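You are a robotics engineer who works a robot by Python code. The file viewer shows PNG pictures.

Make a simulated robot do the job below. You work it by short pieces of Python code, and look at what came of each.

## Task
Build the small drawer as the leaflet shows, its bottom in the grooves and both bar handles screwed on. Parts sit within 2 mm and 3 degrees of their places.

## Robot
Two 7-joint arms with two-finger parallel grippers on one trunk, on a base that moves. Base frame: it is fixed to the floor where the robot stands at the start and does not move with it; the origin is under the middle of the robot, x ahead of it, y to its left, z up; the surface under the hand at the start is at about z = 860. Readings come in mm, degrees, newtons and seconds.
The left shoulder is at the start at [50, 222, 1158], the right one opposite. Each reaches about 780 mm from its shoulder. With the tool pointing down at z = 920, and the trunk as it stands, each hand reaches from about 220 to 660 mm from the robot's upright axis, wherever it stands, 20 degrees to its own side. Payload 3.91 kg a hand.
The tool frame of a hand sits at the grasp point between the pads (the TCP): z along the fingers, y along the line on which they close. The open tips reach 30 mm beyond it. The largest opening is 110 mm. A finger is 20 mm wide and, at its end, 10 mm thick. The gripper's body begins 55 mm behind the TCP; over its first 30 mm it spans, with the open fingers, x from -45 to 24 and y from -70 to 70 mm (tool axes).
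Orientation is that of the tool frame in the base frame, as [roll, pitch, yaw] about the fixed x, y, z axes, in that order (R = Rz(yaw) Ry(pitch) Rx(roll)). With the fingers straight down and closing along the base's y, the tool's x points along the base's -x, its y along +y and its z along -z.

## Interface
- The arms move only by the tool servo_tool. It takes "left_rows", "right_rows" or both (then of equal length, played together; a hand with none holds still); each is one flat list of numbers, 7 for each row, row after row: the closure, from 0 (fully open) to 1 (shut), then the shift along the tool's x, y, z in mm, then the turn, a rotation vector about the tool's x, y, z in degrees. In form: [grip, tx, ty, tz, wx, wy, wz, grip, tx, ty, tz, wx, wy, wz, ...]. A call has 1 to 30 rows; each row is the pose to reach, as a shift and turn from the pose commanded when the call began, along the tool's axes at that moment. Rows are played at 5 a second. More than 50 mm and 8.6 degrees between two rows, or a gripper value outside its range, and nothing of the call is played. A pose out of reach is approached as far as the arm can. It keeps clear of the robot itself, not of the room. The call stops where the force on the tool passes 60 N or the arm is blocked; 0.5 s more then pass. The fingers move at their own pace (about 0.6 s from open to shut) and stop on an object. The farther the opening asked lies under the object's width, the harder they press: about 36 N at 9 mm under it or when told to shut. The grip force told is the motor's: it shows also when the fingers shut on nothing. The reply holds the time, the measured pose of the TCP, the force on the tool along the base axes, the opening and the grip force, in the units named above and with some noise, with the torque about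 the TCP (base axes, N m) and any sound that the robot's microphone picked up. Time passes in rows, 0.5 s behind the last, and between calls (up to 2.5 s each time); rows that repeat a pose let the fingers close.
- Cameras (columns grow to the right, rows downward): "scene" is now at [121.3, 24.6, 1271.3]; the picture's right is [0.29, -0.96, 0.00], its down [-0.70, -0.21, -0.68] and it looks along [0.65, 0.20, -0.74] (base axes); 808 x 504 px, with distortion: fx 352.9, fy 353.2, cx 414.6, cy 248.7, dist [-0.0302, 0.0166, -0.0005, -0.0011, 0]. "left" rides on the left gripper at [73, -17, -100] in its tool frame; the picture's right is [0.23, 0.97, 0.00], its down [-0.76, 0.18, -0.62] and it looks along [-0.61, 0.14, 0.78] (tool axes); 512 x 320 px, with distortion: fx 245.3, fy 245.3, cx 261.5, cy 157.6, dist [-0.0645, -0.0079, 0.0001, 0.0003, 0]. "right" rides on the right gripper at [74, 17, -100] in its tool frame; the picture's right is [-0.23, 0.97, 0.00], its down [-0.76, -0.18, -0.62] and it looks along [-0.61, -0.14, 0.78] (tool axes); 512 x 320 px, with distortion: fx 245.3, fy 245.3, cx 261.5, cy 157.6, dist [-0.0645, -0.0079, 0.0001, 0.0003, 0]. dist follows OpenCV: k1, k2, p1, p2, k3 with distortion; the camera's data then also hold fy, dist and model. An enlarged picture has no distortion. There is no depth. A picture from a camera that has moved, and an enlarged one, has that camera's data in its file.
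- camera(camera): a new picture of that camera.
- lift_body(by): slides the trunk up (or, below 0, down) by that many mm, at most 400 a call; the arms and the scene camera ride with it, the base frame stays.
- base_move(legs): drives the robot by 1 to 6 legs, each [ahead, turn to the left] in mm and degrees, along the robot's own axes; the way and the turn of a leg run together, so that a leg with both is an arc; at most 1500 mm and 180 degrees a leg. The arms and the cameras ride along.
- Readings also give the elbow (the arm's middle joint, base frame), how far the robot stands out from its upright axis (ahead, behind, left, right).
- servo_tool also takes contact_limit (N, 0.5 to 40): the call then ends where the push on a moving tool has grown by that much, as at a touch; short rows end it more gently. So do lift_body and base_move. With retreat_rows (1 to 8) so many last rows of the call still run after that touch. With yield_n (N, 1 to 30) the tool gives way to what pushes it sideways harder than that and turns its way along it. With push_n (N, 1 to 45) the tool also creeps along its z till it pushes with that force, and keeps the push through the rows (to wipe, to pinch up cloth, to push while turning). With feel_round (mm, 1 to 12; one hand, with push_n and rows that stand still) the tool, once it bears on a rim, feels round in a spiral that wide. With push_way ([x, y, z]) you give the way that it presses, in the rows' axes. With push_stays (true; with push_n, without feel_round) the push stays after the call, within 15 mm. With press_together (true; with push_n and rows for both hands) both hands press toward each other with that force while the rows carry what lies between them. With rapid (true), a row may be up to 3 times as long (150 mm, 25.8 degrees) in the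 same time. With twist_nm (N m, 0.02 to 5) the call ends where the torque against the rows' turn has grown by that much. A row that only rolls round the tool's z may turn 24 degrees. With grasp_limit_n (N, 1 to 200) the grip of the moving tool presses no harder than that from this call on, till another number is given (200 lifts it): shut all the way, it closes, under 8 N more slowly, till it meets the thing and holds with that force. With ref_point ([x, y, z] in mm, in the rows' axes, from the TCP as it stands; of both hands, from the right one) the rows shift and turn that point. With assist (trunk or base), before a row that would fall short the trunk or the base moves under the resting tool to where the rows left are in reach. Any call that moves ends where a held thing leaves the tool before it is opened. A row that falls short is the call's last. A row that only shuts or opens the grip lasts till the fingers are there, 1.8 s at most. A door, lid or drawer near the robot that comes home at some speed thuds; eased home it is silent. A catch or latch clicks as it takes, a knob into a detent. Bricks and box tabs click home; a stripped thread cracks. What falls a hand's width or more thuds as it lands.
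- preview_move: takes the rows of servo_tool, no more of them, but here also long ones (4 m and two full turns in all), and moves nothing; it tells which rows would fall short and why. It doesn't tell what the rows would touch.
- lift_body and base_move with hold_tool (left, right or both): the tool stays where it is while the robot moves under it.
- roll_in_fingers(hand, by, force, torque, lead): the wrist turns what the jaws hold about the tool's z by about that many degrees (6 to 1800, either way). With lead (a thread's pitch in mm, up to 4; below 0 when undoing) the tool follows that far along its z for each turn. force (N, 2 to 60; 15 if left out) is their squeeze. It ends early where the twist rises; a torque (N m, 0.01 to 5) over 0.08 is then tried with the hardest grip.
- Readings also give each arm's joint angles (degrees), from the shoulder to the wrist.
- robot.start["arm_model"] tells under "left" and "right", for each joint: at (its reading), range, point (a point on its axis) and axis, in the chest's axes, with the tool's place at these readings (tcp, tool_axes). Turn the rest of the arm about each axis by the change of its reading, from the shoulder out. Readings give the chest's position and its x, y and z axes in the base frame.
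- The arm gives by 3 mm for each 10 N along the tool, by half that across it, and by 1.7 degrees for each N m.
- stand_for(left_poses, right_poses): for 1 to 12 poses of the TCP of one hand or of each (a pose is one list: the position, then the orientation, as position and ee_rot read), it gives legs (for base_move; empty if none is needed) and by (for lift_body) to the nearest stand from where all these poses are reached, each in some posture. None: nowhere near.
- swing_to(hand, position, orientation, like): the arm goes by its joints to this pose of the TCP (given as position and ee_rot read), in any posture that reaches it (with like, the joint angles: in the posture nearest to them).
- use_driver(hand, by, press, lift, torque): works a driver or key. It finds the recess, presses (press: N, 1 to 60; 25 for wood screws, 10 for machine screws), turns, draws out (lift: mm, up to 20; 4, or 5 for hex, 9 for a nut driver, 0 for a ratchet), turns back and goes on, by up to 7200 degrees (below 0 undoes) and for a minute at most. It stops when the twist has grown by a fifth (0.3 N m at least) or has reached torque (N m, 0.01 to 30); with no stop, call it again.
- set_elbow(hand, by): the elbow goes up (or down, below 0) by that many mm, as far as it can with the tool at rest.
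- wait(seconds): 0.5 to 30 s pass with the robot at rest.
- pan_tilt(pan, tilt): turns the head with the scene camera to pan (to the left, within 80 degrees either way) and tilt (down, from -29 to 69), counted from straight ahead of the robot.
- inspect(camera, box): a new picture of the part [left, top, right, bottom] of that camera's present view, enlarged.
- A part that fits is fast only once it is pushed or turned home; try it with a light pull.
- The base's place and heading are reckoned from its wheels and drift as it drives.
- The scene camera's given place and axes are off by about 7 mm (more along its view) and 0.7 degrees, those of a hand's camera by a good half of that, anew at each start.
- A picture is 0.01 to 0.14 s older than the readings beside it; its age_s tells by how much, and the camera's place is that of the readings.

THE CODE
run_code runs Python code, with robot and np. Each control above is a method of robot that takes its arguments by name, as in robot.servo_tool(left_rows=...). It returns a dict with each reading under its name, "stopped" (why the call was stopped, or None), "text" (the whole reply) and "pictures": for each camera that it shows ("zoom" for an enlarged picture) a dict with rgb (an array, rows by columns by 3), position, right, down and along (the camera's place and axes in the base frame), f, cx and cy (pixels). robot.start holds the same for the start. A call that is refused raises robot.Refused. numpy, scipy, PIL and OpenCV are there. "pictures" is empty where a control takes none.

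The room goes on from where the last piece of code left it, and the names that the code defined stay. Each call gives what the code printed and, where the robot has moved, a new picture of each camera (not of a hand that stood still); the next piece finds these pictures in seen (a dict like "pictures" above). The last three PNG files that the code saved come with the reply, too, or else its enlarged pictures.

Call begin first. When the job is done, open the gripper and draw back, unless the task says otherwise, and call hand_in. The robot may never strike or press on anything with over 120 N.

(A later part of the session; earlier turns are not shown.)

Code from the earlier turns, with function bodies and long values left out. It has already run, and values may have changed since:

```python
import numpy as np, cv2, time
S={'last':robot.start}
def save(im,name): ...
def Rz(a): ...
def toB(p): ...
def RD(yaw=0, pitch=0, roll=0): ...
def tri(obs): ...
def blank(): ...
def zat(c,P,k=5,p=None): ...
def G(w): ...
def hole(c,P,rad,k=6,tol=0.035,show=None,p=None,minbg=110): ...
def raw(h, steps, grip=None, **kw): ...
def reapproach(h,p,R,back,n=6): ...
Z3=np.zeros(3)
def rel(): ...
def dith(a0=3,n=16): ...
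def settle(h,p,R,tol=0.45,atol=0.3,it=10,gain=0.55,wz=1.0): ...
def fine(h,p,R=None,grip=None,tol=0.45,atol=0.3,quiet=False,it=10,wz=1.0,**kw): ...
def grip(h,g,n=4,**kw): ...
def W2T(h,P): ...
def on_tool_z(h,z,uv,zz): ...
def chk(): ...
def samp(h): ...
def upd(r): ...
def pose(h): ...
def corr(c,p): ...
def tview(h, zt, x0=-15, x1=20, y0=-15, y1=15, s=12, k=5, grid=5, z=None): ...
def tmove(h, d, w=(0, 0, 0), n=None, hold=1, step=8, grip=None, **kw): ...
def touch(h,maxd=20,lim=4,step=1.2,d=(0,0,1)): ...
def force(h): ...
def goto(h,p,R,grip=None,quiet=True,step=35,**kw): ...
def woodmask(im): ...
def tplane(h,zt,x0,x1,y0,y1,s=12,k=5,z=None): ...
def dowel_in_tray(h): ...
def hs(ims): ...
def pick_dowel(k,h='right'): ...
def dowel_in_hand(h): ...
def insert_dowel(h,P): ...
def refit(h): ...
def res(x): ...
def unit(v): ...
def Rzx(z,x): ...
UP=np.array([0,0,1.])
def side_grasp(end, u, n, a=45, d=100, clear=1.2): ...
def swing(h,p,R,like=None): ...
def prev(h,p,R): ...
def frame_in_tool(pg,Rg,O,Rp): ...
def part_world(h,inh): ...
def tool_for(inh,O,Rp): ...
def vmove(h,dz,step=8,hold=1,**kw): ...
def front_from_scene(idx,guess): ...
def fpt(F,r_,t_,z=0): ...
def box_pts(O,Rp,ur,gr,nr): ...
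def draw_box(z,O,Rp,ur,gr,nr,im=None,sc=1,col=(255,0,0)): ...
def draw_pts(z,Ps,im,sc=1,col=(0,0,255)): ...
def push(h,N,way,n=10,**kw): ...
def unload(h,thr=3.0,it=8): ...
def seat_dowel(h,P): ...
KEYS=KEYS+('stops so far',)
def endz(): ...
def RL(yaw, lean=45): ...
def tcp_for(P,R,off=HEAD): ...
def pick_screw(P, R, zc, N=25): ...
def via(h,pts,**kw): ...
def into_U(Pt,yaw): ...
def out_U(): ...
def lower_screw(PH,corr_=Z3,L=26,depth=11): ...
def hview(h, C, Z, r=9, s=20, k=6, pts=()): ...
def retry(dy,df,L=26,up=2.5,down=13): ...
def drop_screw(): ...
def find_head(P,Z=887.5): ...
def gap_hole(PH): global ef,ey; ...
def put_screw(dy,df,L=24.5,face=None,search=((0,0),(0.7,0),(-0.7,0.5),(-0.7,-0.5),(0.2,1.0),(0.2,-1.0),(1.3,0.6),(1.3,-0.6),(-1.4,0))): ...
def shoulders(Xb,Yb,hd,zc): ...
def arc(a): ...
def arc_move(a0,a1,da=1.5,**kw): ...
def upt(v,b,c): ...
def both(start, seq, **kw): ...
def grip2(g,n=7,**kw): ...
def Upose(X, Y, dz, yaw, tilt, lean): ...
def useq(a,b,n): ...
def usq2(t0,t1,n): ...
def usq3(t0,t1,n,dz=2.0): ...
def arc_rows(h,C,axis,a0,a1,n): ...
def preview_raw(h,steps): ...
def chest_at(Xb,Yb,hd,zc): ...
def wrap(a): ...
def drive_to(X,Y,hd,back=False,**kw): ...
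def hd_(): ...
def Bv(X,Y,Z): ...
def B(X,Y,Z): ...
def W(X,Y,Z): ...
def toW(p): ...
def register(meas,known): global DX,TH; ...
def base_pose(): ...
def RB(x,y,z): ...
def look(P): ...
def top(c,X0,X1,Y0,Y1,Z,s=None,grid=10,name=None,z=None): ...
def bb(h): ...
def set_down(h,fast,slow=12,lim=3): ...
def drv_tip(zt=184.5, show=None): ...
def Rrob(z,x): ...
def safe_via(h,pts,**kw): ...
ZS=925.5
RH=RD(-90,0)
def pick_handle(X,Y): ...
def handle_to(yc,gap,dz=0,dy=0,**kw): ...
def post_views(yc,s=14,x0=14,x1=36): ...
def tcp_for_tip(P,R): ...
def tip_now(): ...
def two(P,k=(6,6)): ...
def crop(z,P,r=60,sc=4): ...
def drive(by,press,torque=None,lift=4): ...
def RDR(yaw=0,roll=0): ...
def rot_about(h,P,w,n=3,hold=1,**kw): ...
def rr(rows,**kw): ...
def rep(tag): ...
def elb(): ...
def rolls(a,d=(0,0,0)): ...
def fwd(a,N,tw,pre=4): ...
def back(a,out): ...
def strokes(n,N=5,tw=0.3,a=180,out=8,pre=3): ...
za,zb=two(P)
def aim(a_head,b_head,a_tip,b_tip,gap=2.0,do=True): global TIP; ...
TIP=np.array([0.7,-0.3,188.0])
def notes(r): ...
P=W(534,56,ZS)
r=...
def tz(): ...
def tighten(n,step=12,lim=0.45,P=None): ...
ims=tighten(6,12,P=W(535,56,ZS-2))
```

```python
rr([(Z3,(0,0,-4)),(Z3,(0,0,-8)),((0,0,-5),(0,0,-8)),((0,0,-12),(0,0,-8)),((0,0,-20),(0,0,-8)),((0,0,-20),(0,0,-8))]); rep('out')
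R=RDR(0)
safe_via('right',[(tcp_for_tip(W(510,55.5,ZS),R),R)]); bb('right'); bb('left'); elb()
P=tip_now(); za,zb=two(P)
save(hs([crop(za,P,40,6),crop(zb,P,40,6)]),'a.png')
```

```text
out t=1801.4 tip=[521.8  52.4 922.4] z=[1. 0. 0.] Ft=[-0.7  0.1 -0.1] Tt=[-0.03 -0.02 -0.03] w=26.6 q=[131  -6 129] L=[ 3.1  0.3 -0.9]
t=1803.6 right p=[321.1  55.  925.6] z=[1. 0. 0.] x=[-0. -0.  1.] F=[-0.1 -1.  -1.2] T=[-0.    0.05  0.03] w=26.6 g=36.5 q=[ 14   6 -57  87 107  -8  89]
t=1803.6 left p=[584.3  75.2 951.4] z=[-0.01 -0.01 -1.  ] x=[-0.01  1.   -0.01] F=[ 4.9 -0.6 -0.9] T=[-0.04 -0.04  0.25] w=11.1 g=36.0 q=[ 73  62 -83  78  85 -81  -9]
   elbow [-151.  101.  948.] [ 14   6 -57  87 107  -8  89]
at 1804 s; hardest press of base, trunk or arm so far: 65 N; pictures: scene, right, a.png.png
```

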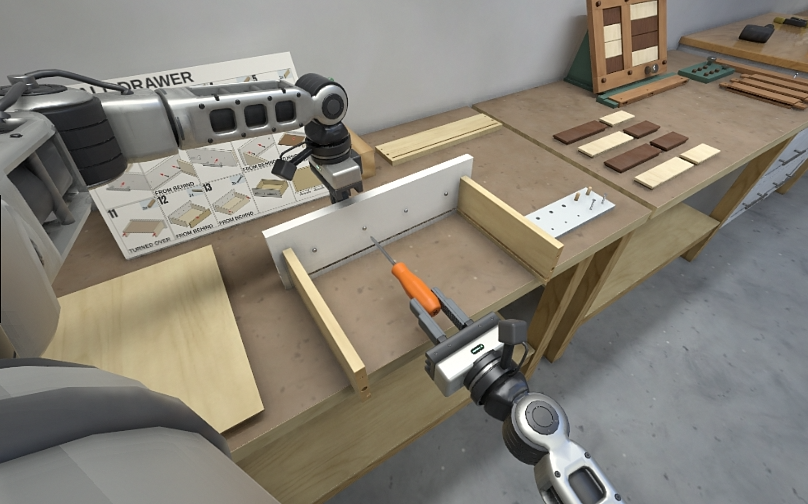

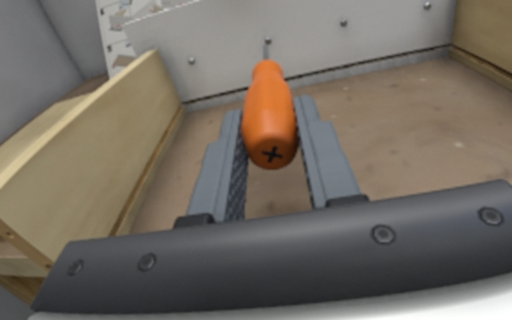

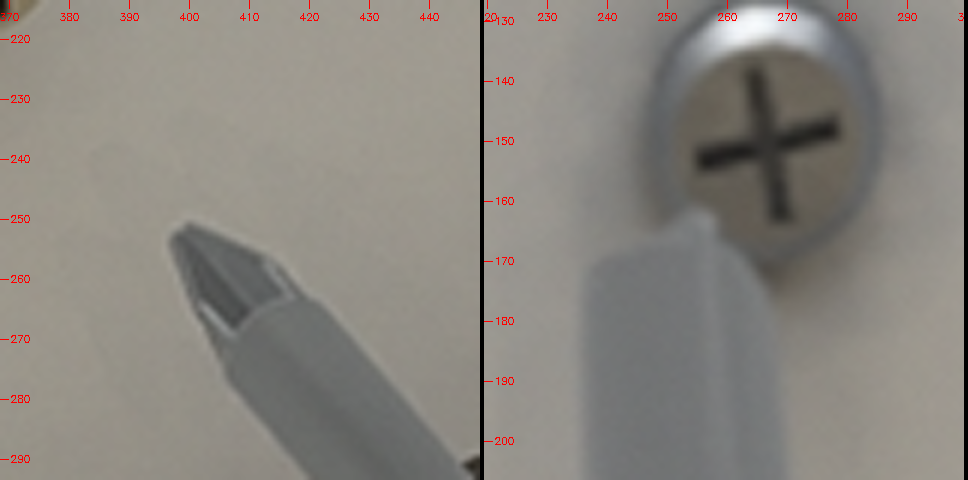

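```python
tp=tri([(za,(398.7,252)),(zb,(255,163))]); print('tip in tool',W2T('right',tp).round(1))
raw('left',[(B(1.5,0,0),Z3)]*2); grip('left',G(20),n=4); bb('left')
vmove('left',90,step=15); bb('left')
R=RDR(0)
safe_via('right',[(tcp_for_tip(W(505,70,990),R),R)]); bb('right')
pr,Rr=pose('right'); Ps=pr+Rr@np.array([0.4,-0.2,150])
RLs=RD(0,0); print(toB(RLs[:,0]),toW(Ps))
ok=safe_via('left',[(W(540,90,1075),RD(-45,0)),(Ps+UP*70,RLs)]); bb('left')
blank()
```

```text
tip in tool [  0.5  -1.7 190.9]
t=1805.4 left p=[584.2  74.9 951.1] z=[-0.02 -0.01 -1.  ] x=[-0.    1.   -0.01] F=[ 0.4 -0.1 -0.5] T=[-0.01  0.01  0.  ] w=19.6 g=0.0 q=[ 73  62 -82  78  85 -81 -10]
t=1807.0 left p=[ 582.4   75.6 1042.6] z=[-0.02 -0.01 -1.  ] x=[-0.    1.   -0.01] F=[ 0.5 -0.3  0.7] T=[ 0.01  0.01 -0.02] w=19.6 g=0.0 q=[ 81  64 -78  81  86 -94  -9]
t=1808.3 right p=[317.   70.4 987.6] z=[1.   0.   0.01] x=[-0.01 -0.    1.  ] F=[ 0.3 -0.1 -0.2] T=[ 0.01  0.04 -0.05] w=26.6 g=36.0 q=[ 40  15 -85 100 127  19  94]
[-1. -0.  0.] [466.97  70.92 988.71]
t=1811.8 left p=[ 467.6   73.6 1058.9] z=[-0. -0. -1.] x=[-1.    0.01  0.  ] F=[-0.6 -0.5  0.1] T=[0.01 0.01 0.  ] w=19.6 g=0.0 q=[ 83  64 -78 104  88 -96 104]
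at 1812 s; hardest press of base, trunk or arm so far: 65 N; pictures: scene, right, left
```

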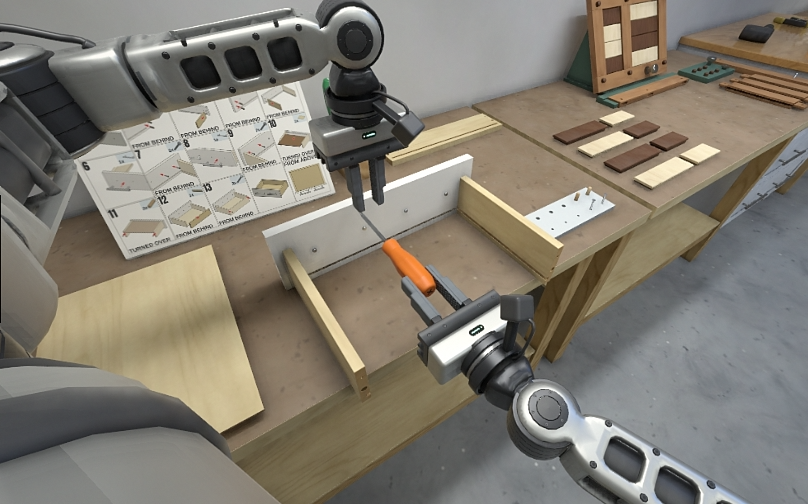

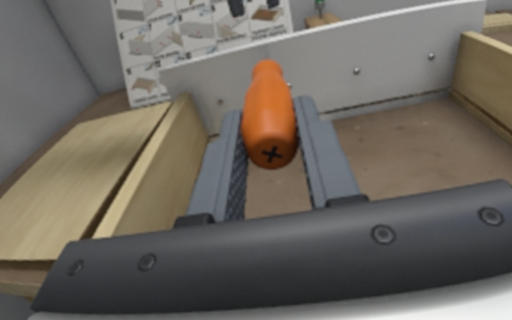

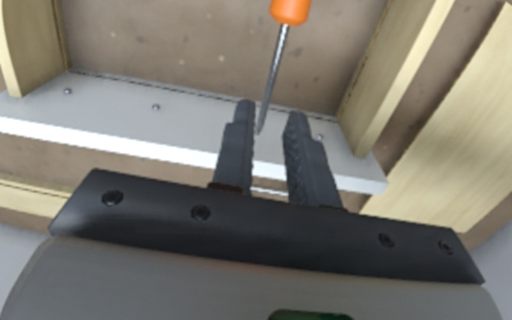

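```python
pr,Rr=pose('right'); Pw=toW(Ps)
z=zat('left',W(480,Pw[1],Pw[2]),3); a=top('left',430,520,Pw[1]-20,Pw[1]+20,Pw[2],s=7,grid=5,z=z)
print('tip if 190:',toW(pr+Rr@np.array([0.4,0,190])))
goto('left',Ps+UP*20,RLs,step=12); bb('left')
z=zat('left',W(460,Pw[1],Pw[2]),2); b=top('left',430,520,Pw[1]-20,Pw[1]+20,Pw[2],s=7,grid=5,z=z)
save(hs([a,b]),'a.png')
```

```text
tip if 190: [506.83  71.02 989.14]
t=1813.2 left p=[ 466.9   70.6 1007.7] z=[-0.  0. -1.] x=[-1.  0.  0.] F=[-0.9  0.4  0.3] T=[ 0.   -0.04  0.02] w=19.6 g=0.1 q=[ 77  63 -80 104  84 -90 104]
at 1813 s; hardest press of base, trunk or arm so far: 65 N; pictures: scene, left, a.png.png
```

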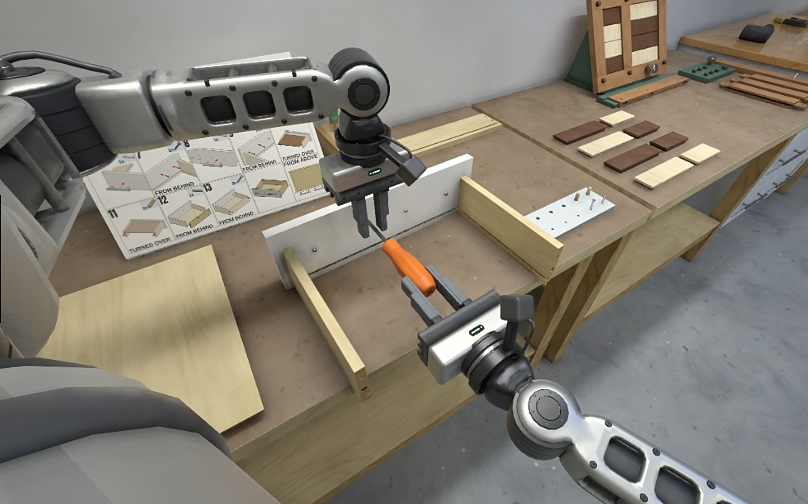

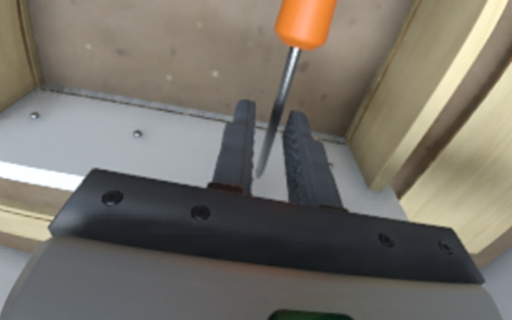

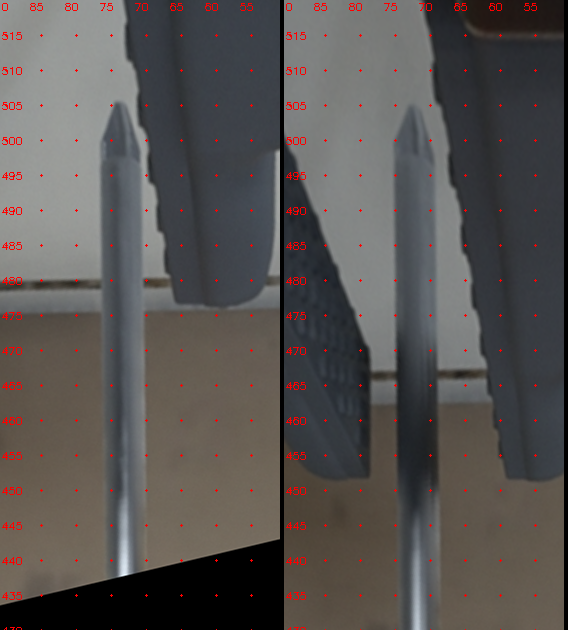

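```python
raw('left',[(B(0,0.5,-2),Z3),(B(0,0.6,-4),Z3),(B(0,0.6,-4),Z3)])
grip('left',1,n=6); bb('left'); bb('right')
r=grip('right',1,n=6,grasp_limit_n=6); bb('right')
r=rr([((0,0,-d),Z3) for d in (1.5,3,4.5,6,7.5,9,10.5,10.5)]); notes(r); bb('right'); bb('left')
r=rr([((0,0,1.8),Z3)]*2); notes(r); bb('right')
r=grip('right',1,n=6,grasp_limit_n=200); bb('right'); bb('left')
blank()
```

```text
t=1815.5 left p=[ 467.4   71.  1003.8] z=[-0.  0. -1.] x=[-1. -0.  0.] F=[1.3 0.2 0.2] T=[0.05 0.02 0.11] w=4.3 g=36.3 q=[ 77  63 -80 104  84 -90 104]
t=1815.5 right p=[317.1  69.8 987.2] z=[ 1.   -0.    0.01] x=[-0.01  0.    1.  ] F=[-1.9 -0.2 -0.7] T=[-0.02  0.   -0.16] w=26.6 g=36.5 q=[ 41  15 -87 100 125  20  96]
t=1816.8 right p=[317.2  70.8 988.1] z=[ 1. -0.  0.] x=[-0.  0.  1.] F=[-2.3 -0.2 -2.1] T=[-0.03  0.11 -0.08] w=27.0 g=7.5 q=[ 41  16 -87 100 126  20  96]
t=1818.6 right p=[311.5  70.8 990. ] z=[1.   0.   0.01] x=[-0.01  0.01  1.  ] F=[ 9.7  0.1 -1.2] T=[-0.08  0.04 -0.05] w=27.2 g=8.2 q=[ 41  17 -87 102 126  20  96]
t=1818.6 left p=[ 461.6   70.2 1004.8] z=[-0.02  0.   -1.  ] x=[-1.    0.    0.02] F=[-11.7  -0.3   1.7] T=[0.04 0.33 0.03] w=4.3 g=36.0 q=[ 77  63 -80 104  85 -89 104]
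t=1819.0 right p=[311.7  69.5 989.9] z=[1.   0.   0.01] x=[-0.01  0.01  1.  ] F=[ 8.6  0.3 -1.5] T=[-0.05  0.02 -0.05] w=27.1 g=8.0 q=[ 41  16 -87 102 126  20  96]
t=1820.3 right p=[311.5  69.6 989.6] z=[1.   0.   0.01] x=[-0.01  0.01  1.  ] F=[ 9.6  0.7 -1.4] T=[-0.01 -0.01 -0.03] w=26.5 g=33.5 q=[ 41  16 -87 102 126  20  96]
t=1820.3 left p=[ 463.6   70.5 1004. ] z=[-0.01  0.   -1.  ] x=[-1.    0.    0.01] F=[-10.   -0.5   0.8] T=[0.   0.21 0.06] w=4.3 g=35.8 q=[ 77  63 -80 104  85 -89 104]
at 1820 s; hardest press of base, trunk or arm so far: 65 N; pictures: scene, right, left
```

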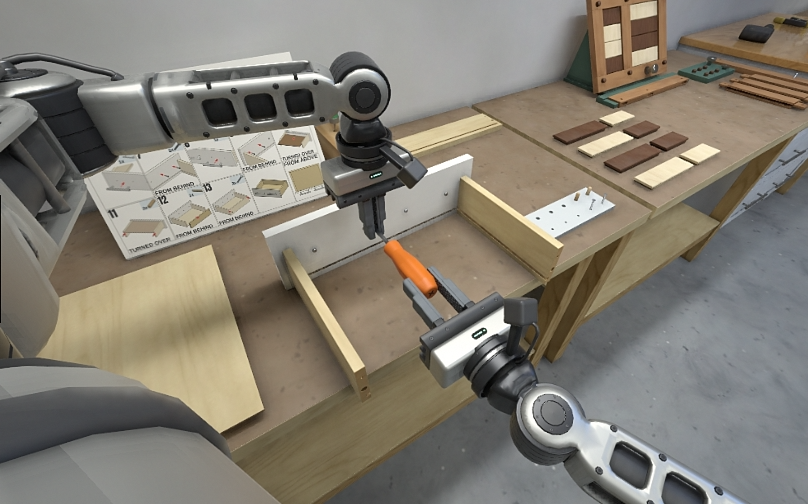

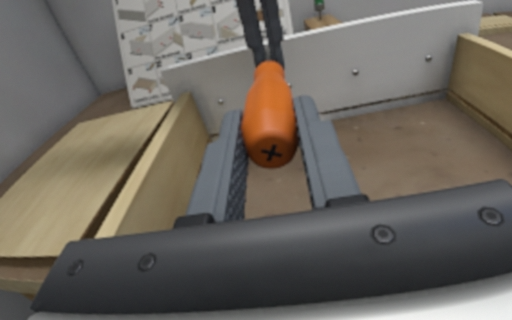

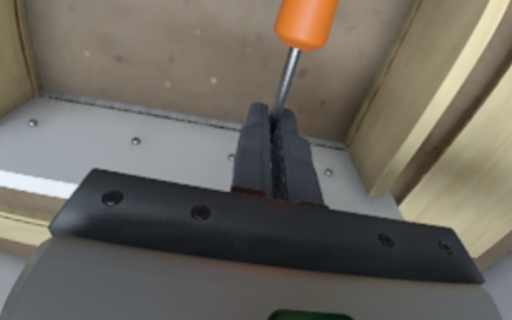

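```python
def dxh(): return toB(pose('left')[0]-pose('right')[0])[0]
r=grip('right',1,n=6,grasp_limit_n=4); bb('right'); print(dxh())
for i in range(5):
    if dxh()>158: break
    r=rr([((0,0,-d),Z3) for d in (1,2,2.5,2.5)]); notes(r); print(dxh(),toB(force('right')))
for i in range(4):
    f=toB(force('right'))[0]
    if f<1.5: break
    r=rr([((0,0,f*0.5),Z3)]*3); print(dxh(),toB(force('right')))
r=grip('right',1,n=7,grasp_limit_n=200); bb('right'); bb('left'); print(dxh())
blank()
```

```text
t=1821.6 right p=[311.5  70.7 990.3] z=[1. 0. 0.] x=[-0.  0.  1.] F=[ 8.2  0.4 -1.8] T=[-0.05 -0.01 -0.02] w=27.2 g=6.4 q=[ 42  17 -87 102 127  21  95]
152.69526319574723
155.88855097043717 [ 5.06 -0.67 -1.  ]
157.4994556293807 [ 5.1   0.55 -0.8 ]
161.28046771924213 [ 5.31  0.1  -0.7 ]
160.53505229013243 [ 2.6   0.82 -0.4 ]
161.2928388522906 [-0.1   0.53 -0.9 ]
t=1827.5 right p=[305.2  69.9 989.1] z=[1.   0.01 0.  ] x=[-0.    0.01  1.  ] F=[ 0.2  1.1 -0.4] T=[-0.02 -0.05  0.07] w=26.6 g=33.8 q=[ 41  18 -87 103 126  20  96]
t=1827.5 left p=[ 466.7   71.1 1004.9] z=[ 0.    0.01 -1.  ] x=[-1. -0. -0.] F=[ 0.6 -1.7 -0.3] T=[ 0.04 -0.04  0.09] w=4.3 g=35.9 q=[ 77  63 -80 104  84 -90 105]
161.50968059725585
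at 1828 s; hardest press of base, trunk or arm so far: 65 N; pictures: scene, right, left
```

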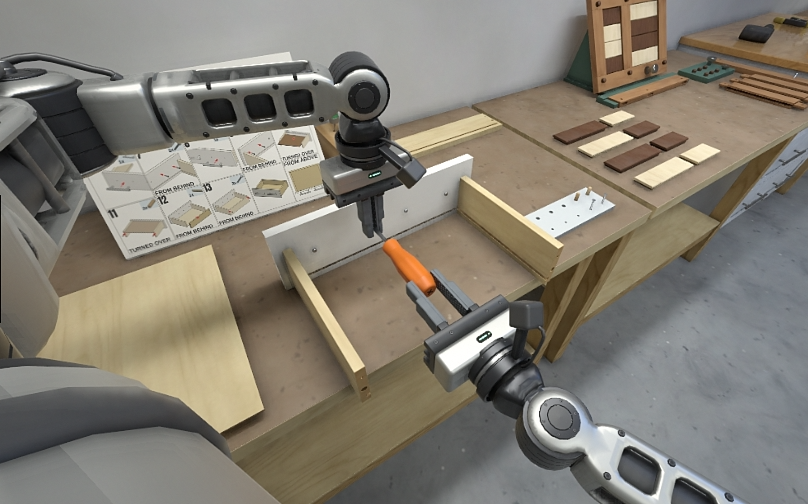

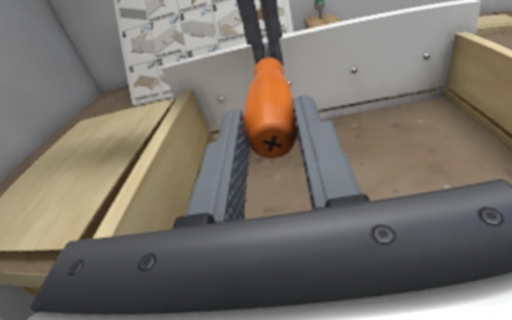

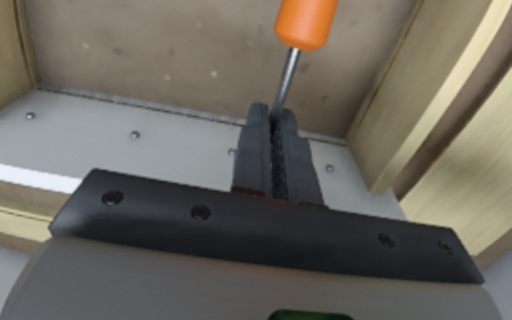

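```python
grip('left',G(24),n=4); vmove('left',45,step=12); bb('left')
pr,Rr=pose('right'); Pt=pr+Rr@np.array([0.4,0,199]); Pw=toW(Pt); print('tip if 199',Pw)
z=zat('left',Pt-B(15,0,0),3); a=top('left',Pw[0]-60,Pw[0]+10,Pw[1]-15,Pw[1]+15,Pw[2],s=7,grid=5,z=z)
za,zb=two(Pt); 
save(hs([a,crop(za,Pt,40,6)]),'a.png')
im=top('scene',260,600,-230,250,950,s=2,grid=20); save(im,'b.png')
```

```text
t=1829.9 left p=[ 467.    70.9 1049.2] z=[ 0.  0. -1.] x=[-1. -0. -0.] F=[0.3 1.2 0.8] T=[-0.04  0.03  0.03] w=24.5 g=0.1 q=[ 81  63 -77 104  87 -96 105]
tip if 199 [503.71  70.24 989.92]
at 1830 s; hardest press of base, trunk or arm so far: 65 N; pictures: scene, right, left, a.png.png, b.png.png
```

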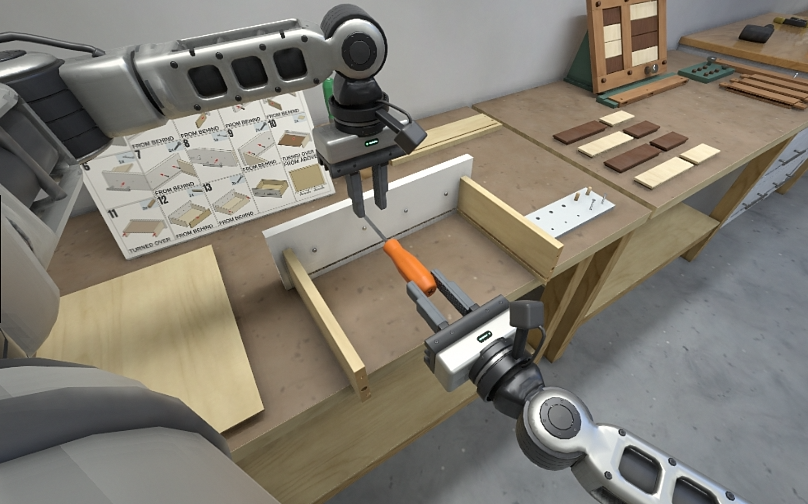

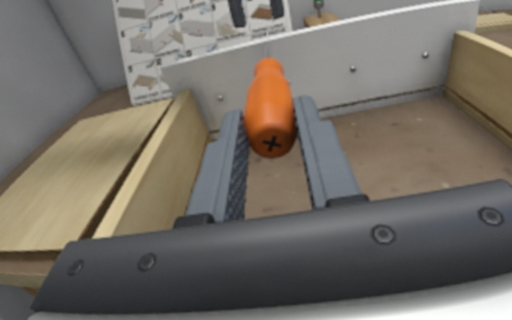

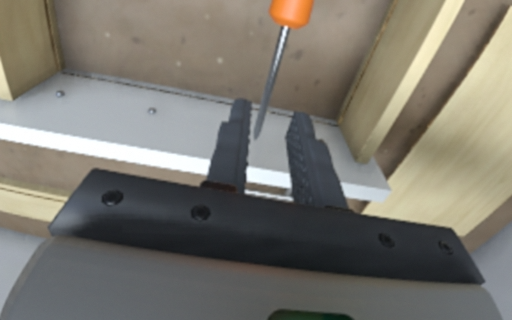

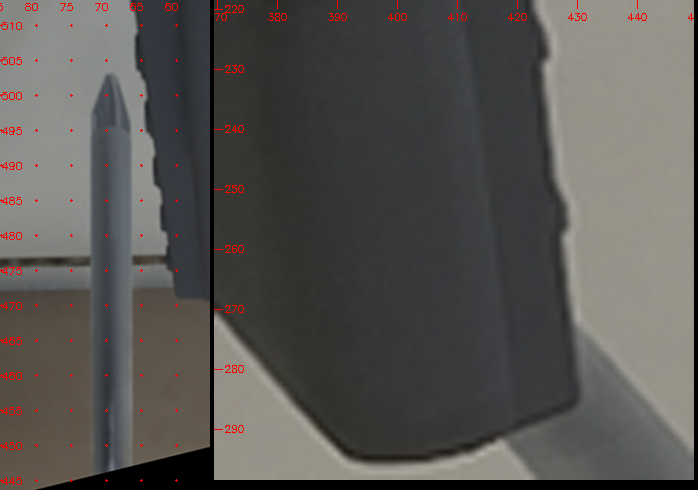

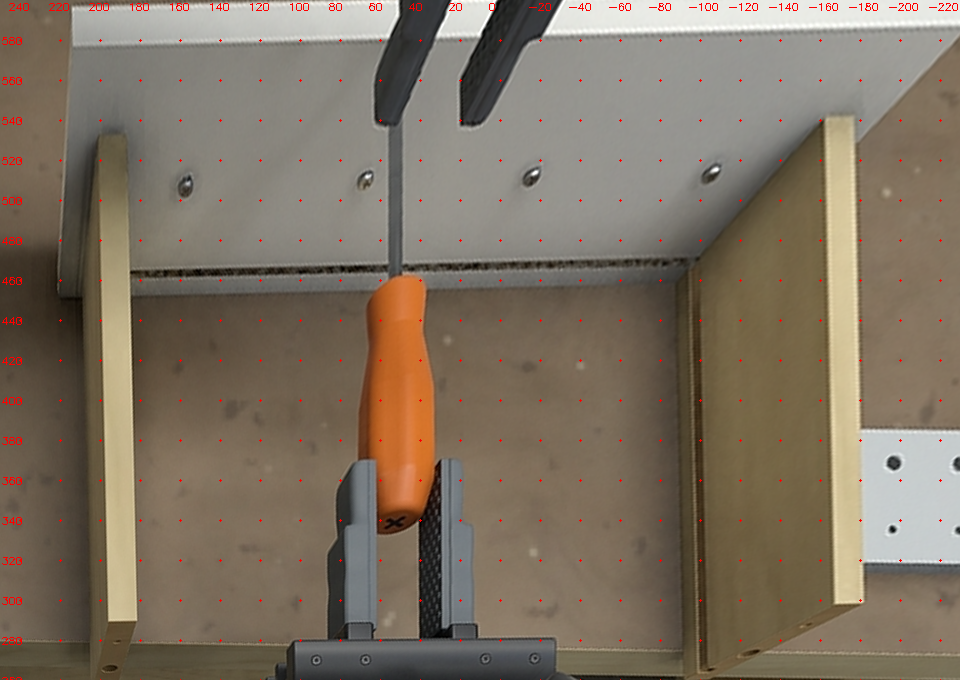

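```python
TIP=np.array([0.4,0.3,198.5])
print(toB(RH[:,0]),toB(RH[:,2]))
RH1=Rz(1.3)@RH
safe_via('left',[(W(500,90,1075),RD(-45,0)),(W(582,131,1040),RH1)])
goto('left',W(582,131,985),RH1,step=15); bb('left')
z=zat('left',W(570,140,ZS),2.2); a=top('left',535,600,110,185,ZS,s=6,grid=5,z=z)
R=RDR(3.8)
safe_via('right',[(tcp_for_tip(W(490,100,950),R),R),(tcp_for_tip(W(505,148,ZS),R),R)]); elb()
goto('right',tcp_for_tip(W(520,151,ZS),R),R,step=8); bb('right'); elb()
P=W(526,151,ZS); za,zb=two(P)
save(hs([crop(za,P,40,6),crop(zb,P,40,6)]),'a.png'); save(a,'b.png')
```

```text
[0. 1. 0.] [ 0.  0. -1.]
t=1835.0 left p=[582.5 130.5 983.8] z=[ 0. -0. -1.] x=[-0.02  1.   -0.  ] F=[-0.4  0.1 -0.4] T=[ 0.    0.02 -0.02] w=24.5 g=0.0 q=[ 71  74 -78  91  85 -84  -8]
   elbow [-166.   76.  954.] [ 19  11 -76  93  87   7 114]
t=1837.7 right p=[322.  138.4 925.9] z=[1.   0.07 0.  ] x=[-0. -0.  1.] F=[ 0.2  0.8 -0.2] T=[-0.    0.05  0.01] w=26.6 g=33.4 q=[ 20   8 -77  90  92   8 110]
   elbow [-152.   80.  958.] [ 20   8 -77  90  92   8 110]
at 1838 s; hardest press of base, trunk or arm so far: 65 N; pictures: scene, right, left, a.png.png, b.png.png
```

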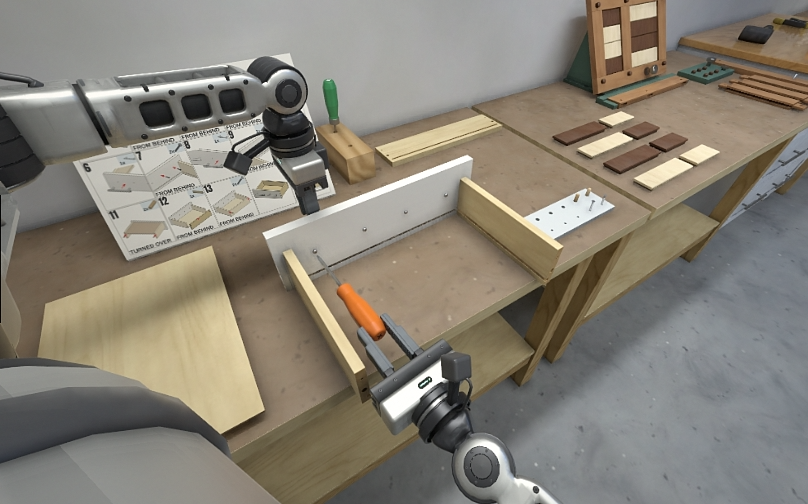

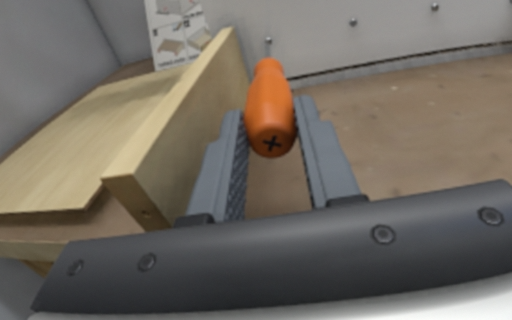

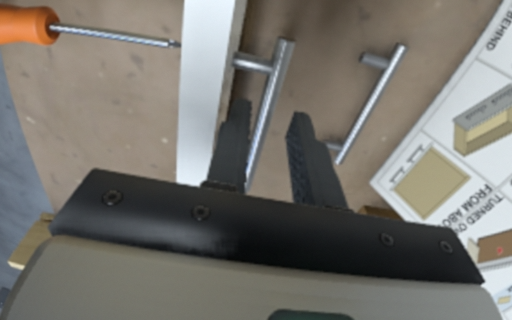

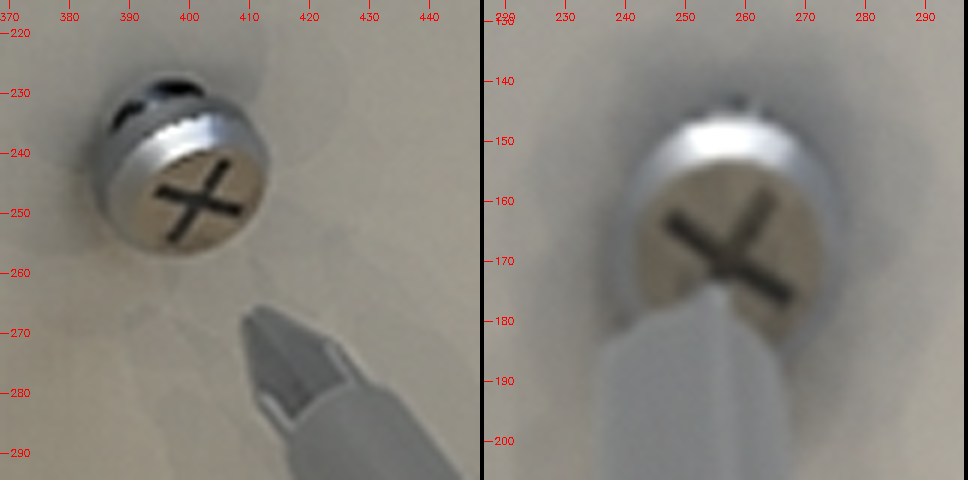

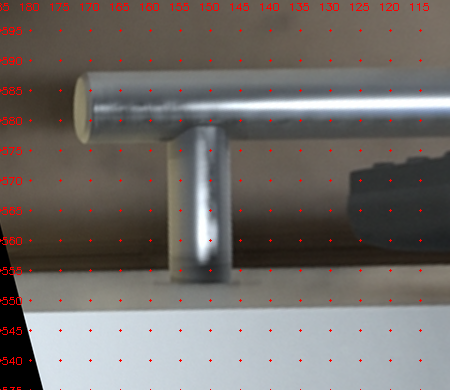

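```python
goto('left',W(582.5,132,950.5),RH1,step=10); grip('left',1,n=6); bb('left')
hd,tp=aim((401.5,248),(256.5,170),(410.7,267),(254.7,175.5),gap=1.5)
def fz(): return -float((pose('right')[1].T@force('right'))[2])
def pturn(a,d,tw):
    r=rr([((0,0,d*0.6),Z3),((0,0,d),Z3),((0,0,d),Z3)]+rolls(a,(0,0,d))+[((0,0,d),(0,0,a))],twist_nm=tw); notes(r); return r
def pstrokes(n,d0,N=7,tw=0.2,a=180,out=10,lead=0.35,k=0.6):
    d=d0
    for i in range(n):
        r=pturn(a,d,tw); rep('turn'); f=fz()
        if r['stopped'] or 'leant' in r['text']: return r
        r=back(a,out)
        if r['stopped'] or 'leant' in r['text']: return r
        d=out+lead+float(np.clip((N-f)*k,-2,3))
    return d
rr(rolls(-82)); rep('start'); elb()
d=pstrokes(2,7.5); print(d)
P=W(530,151,ZS); save(crop(zat('scene',P,6),P,30,6),'a.png')
```

```text
t=1840.6 left p=[582.2 131.6 950.3] z=[-0. -0. -1.] x=[-0.02  1.   -0.  ] F=[ 0.1 -0.5  0. ] T=[ 0.05  0.05 -0.12] w=10.9 g=35.9 q=[ 67  73 -79  89  84 -79  -8]
head [531.1 151.6 923.9] tip [522.2 151.9 924.8] move [ 7.46 -0.33 -0.92] tip in tool [ -1.4   0.5 200.5]
start t=1843.1 tip=[526.6 153.8 927.5] z=[ 1.    0.07 -0.  ] Ft=[-0.1 -1.6  0. ] Tt=[ 0.09 -0.04 -0.02] w=26.6 q=[101  20  32] L=[ 1.2 -0.8 -0.2]
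   elbow [-129.   29.  984.] [ 33   8 -92  90 101  20  32]
turn t=1845.9 tip=[533.3 149.8 924. ] z=[ 1.    0.06 -0.  ] Ft=[ 0.1  1.  -3.2] Tt=[-0.02  0.08 -0.02] w=26.6 q=[120   0 173] L=[ 3.9  0.6 -0.1]
turn t=1851.1 tip=[533.8 150.3 928.8] z=[1.   0.07 0.01] Ft=[ -0.2  -2.  -12.3] Tt=[ 0.46 -0.06 -0.01] w=26.6 q=[123  -1 170] L=[9.6 0.5 0.6]
8.35
at 1854 s; hardest press of base, trunk or arm so far: 65 N; pictures: scene, right, left, a.png.png
```

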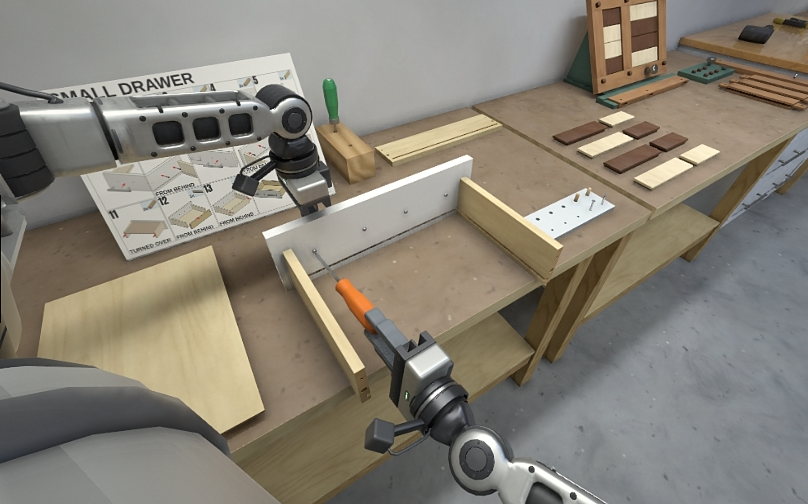

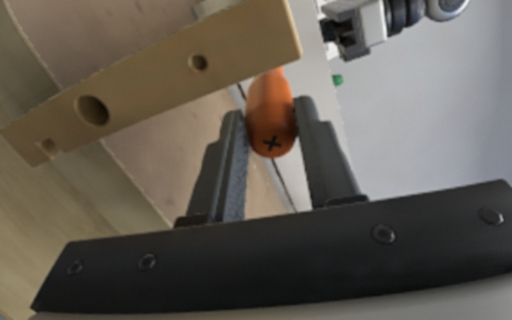

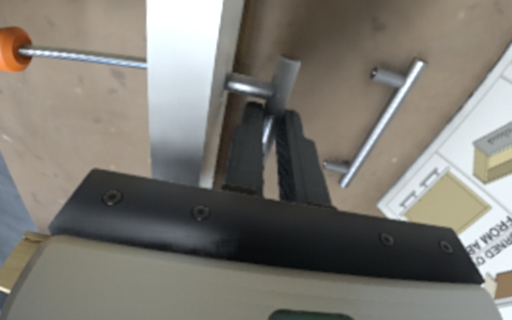

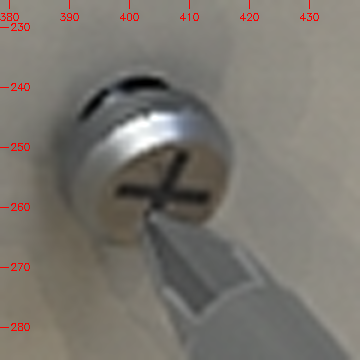

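```python
TIP=np.array([-0.9,0.5,198.5])
def tipfix(ref,axis,tol=0.6,it=3,g=0.8):
    for i in range(it):
        e=ref-tip_now(); e=e-axis*(e@axis)
        if np.linalg.norm(e)<tol: break
        raw('right',[(e*g,Z3)]*2)
    return np.linalg.norm(e)
AX=pose('right')[1][:,2]; REF=W(529,150.7,923.6)
rep('before'); print(tipfix(REF,AX)); rep('fixed')
P=W(530,151,ZS); a=crop(zat('scene',P,6),P,30,6)
rr([((0,0,3),Z3),((0,0,6),Z3),((0,0,8),Z3),((0,0,8),Z3)]); rep('in'); b=crop(zat('scene',P,6),P,30,6)
rr(rolls(45)+[(Z3,(0,0,45))]); rep('45'); c=crop(zat('scene',P,6),P,30,6)
save(hs([a,b,c]),'a.png')
```

```text
before t=1853.6 tip=[527.8 151.2 926.3] z=[ 1.    0.08 -0.  ] Ft=[-0.5 -0.9  0.1] Tt=[0.04 0.01 0.  ] w=26.6 q=[99 18 33] L=[2.6 2.3 1.1]
0.47613819532818896
fixed t=1854.2 tip=[527.9 150.8 924.1] z=[ 1.    0.08 -0.  ] Ft=[-0.4 -0.1  0.2] Tt=[ 0.06 -0.02  0.03] w=26.6 q=[98 18 34] L=[1.7 1.1 0.7]
in t=1855.2 tip=[533.1 149.9 925. ] z=[1.   0.07 0.  ] Ft=[ 0.9  0.3 -6.7] Tt=[-0.17 -0.03  0.03] w=26.6 q=[97 18 35] L=[5.2 1.  0.6]
45 t=1856.2 tip=[533.  150.2 924.6] z=[1.   0.06 0.  ] Ft=[-0.1  0.6 -6.7] Tt=[-0.08  0.04 -0.  ] w=26.6 q=[96 14 76] L=[5.  0.4 0.3]
at 1856 s; hardest press of base, trunk or arm so far: 65 N; pictures: scene, right, a.png.png
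```

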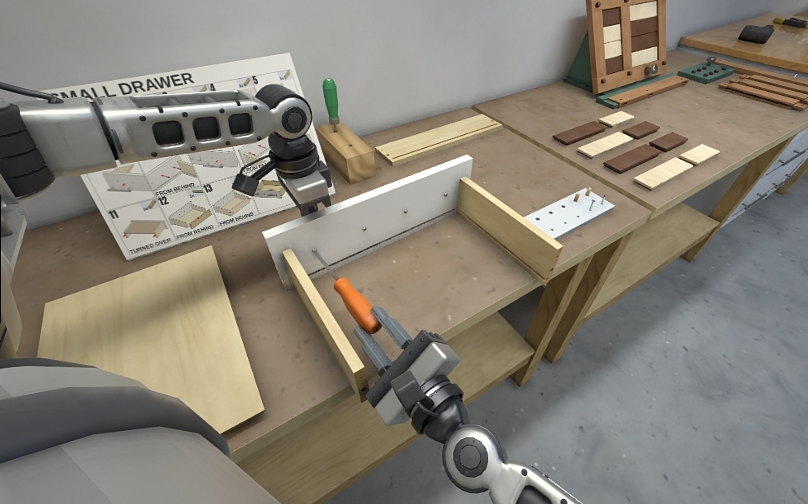

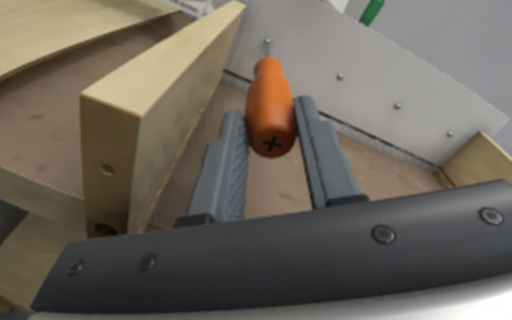

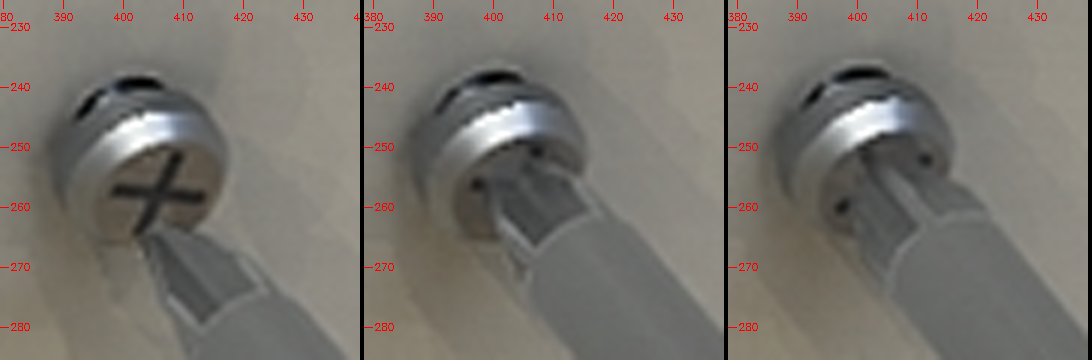

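```python
def pstrokes(n,ref,d0,N=7,tw=0.2,a=180,out=10,lead=0.35,k=0.5,P=None):
    d=d0; ims=[]
    for i in range(n):
        tipfix(ref,AX)
        r=pturn(a,d,tw); rep('turn'); f=fz()
        if P is not None: ims.append(crop(zat('scene',P,6),P,22,4))
        if r['stopped'] or 'leant' in r['text'] or tz()<-0.15: return 'twist',ims
        r=back(a,out)
        if r['stopped'] or 'leant' in r['text']: return 'stop',ims
        d=out+lead+float(np.clip((N-f)*k,-1.5,2))
    return d,ims
REF=W(529,150.4,924.3)
r=rr(rolls(135)+[(Z3,(0,0,135))],twist_nm=0.2); notes(r); rep('135')
if not r['stopped']:
    back(180,10)
    d,ims=pstrokes(5,REF,10.5,P=W(531,151,ZS)); print(d); save(hs(ims),'a.png')
```

```text
135 t=1858.0 tip=[533.4 153.8 922.4] z=[1.   0.08 0.  ] Ft=[-0.9  0.5 -4.7] Tt=[ 0.08 -0.12 -0.03] w=26.6 q=[118  -3 173] L=[5.7 0.  0.2]
turn t=1863.4 tip=[534.  153.3 923.1] z=[1.   0.07 0.  ] Ft=[-0.3  0.  -4.3] Tt=[ 0.07 -0.08  0.01] w=26.6 q=[128  -1 164] L=[6.2 0.4 0.3]
turn t=1870.7 tip=[535.1 153.9 923. ] z=[ 1.    0.07 -0.  ] Ft=[-0.3  0.3 -7.8] Tt=[ 0.11 -0.15  0.01] w=26.6 q=[128  -1 165] L=[ 7.2 -0.2 -0.9]
   ! right hand out of reach, approached as far as the arm can: row 10 (row 10: joint 7 at its end (1 is at the shoulder); short by 0.0 mm and 15.0 degrees)
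turn t=1877.2 tip=[535.1 152.4 921.3] z=[ 1.    0.07 -0.  ] Ft=[ -0.3   0.5 -11.3] Tt=[ 0.15 -0.07 -0.02] w=26.6 q=[ 94   8 170] L=[ 9.3  0.3 -0.2]
turn t=1883.7 tip=[535.8 152.5 922.3] z=[ 1.    0.08 -0.  ] Ft=[-0.9  0.2 -3.9] Tt=[ 0.04 -0.16  0.01] w=26.6 q=[ 90   7 174] L=[4.8 0.1 0.5]
   ! stopped in row 9 (right hand): the torque grew by the amount asked; the commanded pose is now the measured one
turn t=1888.8 tip=[536.  149.9 922.4] z=[ 1.    0.07 -0.01] Ft=[-0.  -0.3 -0.4] Tt=[0.02 0.04 0.03] w=26.6 q=[ 98  16 103] L=[ 1.   1.  -0.6]
twist
at 1889 s; hardest press of base, trunk or arm so far: 65 N; pictures: scene, right, a.png.png
```

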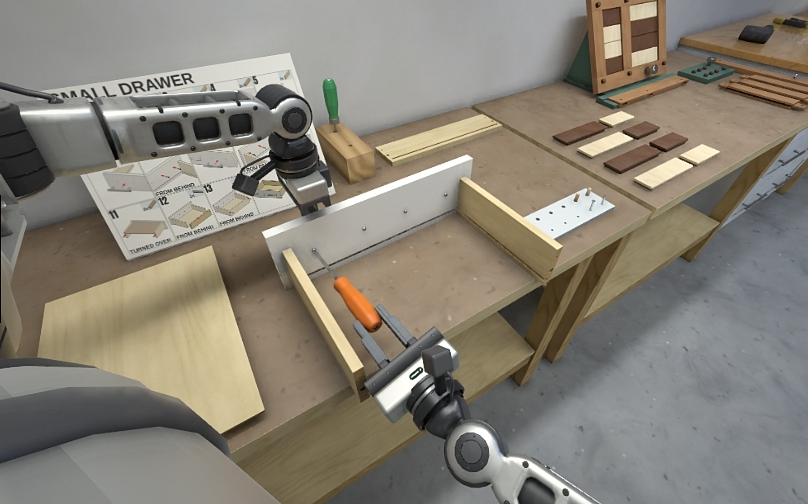

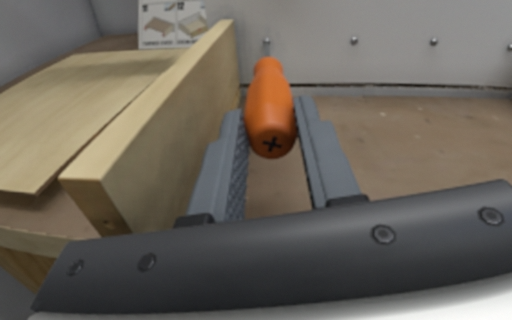

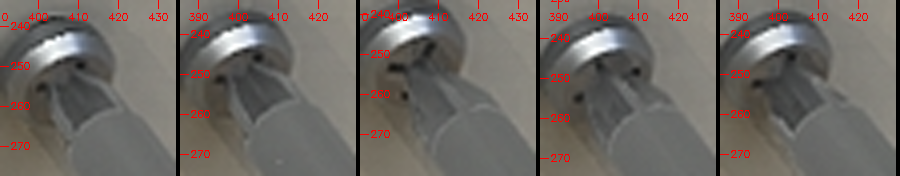

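```python
def press_to(N,it=5,k=0.5):
    for i in range(it):
        f=fz()
        if abs(N-f)<1.3: break
        d=float(np.clip((N-f)*k,-4,4)); r=rr([((0,0,d/2),Z3),((0,0,d),Z3),((0,0,d),Z3),((0,0,d),Z3)]); notes(r)
    rep('press')
press_to(11)
ims=tighten(7,11,P=W(534,151,ZS-1)); elb(); save(hs(ims),'a.png')
```

```text
press t=1891.5 tip=[538.5 150.9 922.4] z=[ 1.    0.07 -0.  ] Ft=[ -0.6  -0.  -10. ] Tt=[ 0.05  0.09 -0.03] w=26.6 q=[ 97  16 104] L=[ 6.5 -0.3 -0.7]
turn t=1893.0 tip=[539.6 151.2 922.8] z=[ 1.    0.07 -0.  ] Ft=[-0.6 -1.2 -9.9] Tt=[ 0.08  0.07 -0.14] w=26.6 q=[ 94  14 115] L=[ 7.3 -1.3  0.6]
turn t=1894.5 tip=[538.9 151.2 921.4] z=[ 1.    0.08 -0.  ] Ft=[  0.3   0.2 -10.9] Tt=[ 0.17  0.17 -0.01] w=26.6 q=[ 93  13 126] L=[ 7.8 -0.9  0.4]
   ! stopped in row 3 (right hand): the torque grew by the amount asked; the commanded pose is now the measured one
turn t=1895.7 tip=[539.9 151.6 922. ] z=[1.   0.08 0.  ] Ft=[-0.3  0.4 -0.7] Tt=[-0.02 -0.04  0.03] w=26.6 q=[ 90  12 139] L=[0.6 0.1 0.9]
   elbow [-126.   55.  969.] [ 27   6 -84  86  90  12 139]
at 1896 s; hardest press of base, trunk or arm so far: 65 N; pictures: scene, right, a.png.png
```

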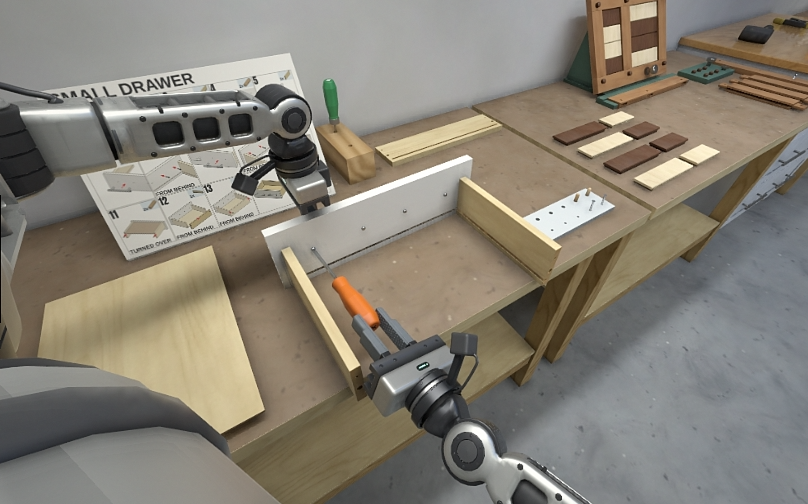

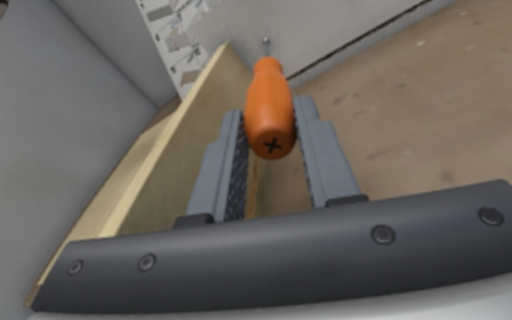

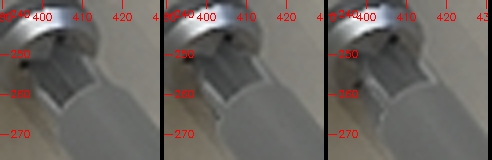

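```python
press_to(12)
r=rr([((0,0,0.02*k),(0,0,3*k)) for k in range(1,15)]+[((0,0,0.3),(0,0,42))],twist_nm=0.5); notes(r); rep('turn')
P=W(536,151,ZS-1); save(crop(zat('scene',P,6),P,30,6),'a.png')
```

```text
press t=1899.2 tip=[543.4 152.1 922.1] z=[1.   0.08 0.  ] Ft=[  1.   -0.3 -12. ] Tt=[ 0.09  0.1  -0.02] w=26.6 q=[ 89  13 140] L=[10.3 -1.3  0.4]
   ! right hand out of reach, approached as far as the arm can: row 13 (row 13: joint 7 at its end (1 is at the shoulder); short by 1.0 mm and 3.0 degrees)
turn t=1904.7 tip=[543.3 154.4 921.2] z=[ 1.    0.08 -0.  ] Ft=[-1.5  1.  -7.8] Tt=[-0.07 -0.05 -0.21] w=26.9 q=[ 89  11 174] L=[8.5 0.5 0.1]
at 1905 s; hardest press of base, trunk or arm so far: 65 N; pictures: scene, right, left, a.png.png
```

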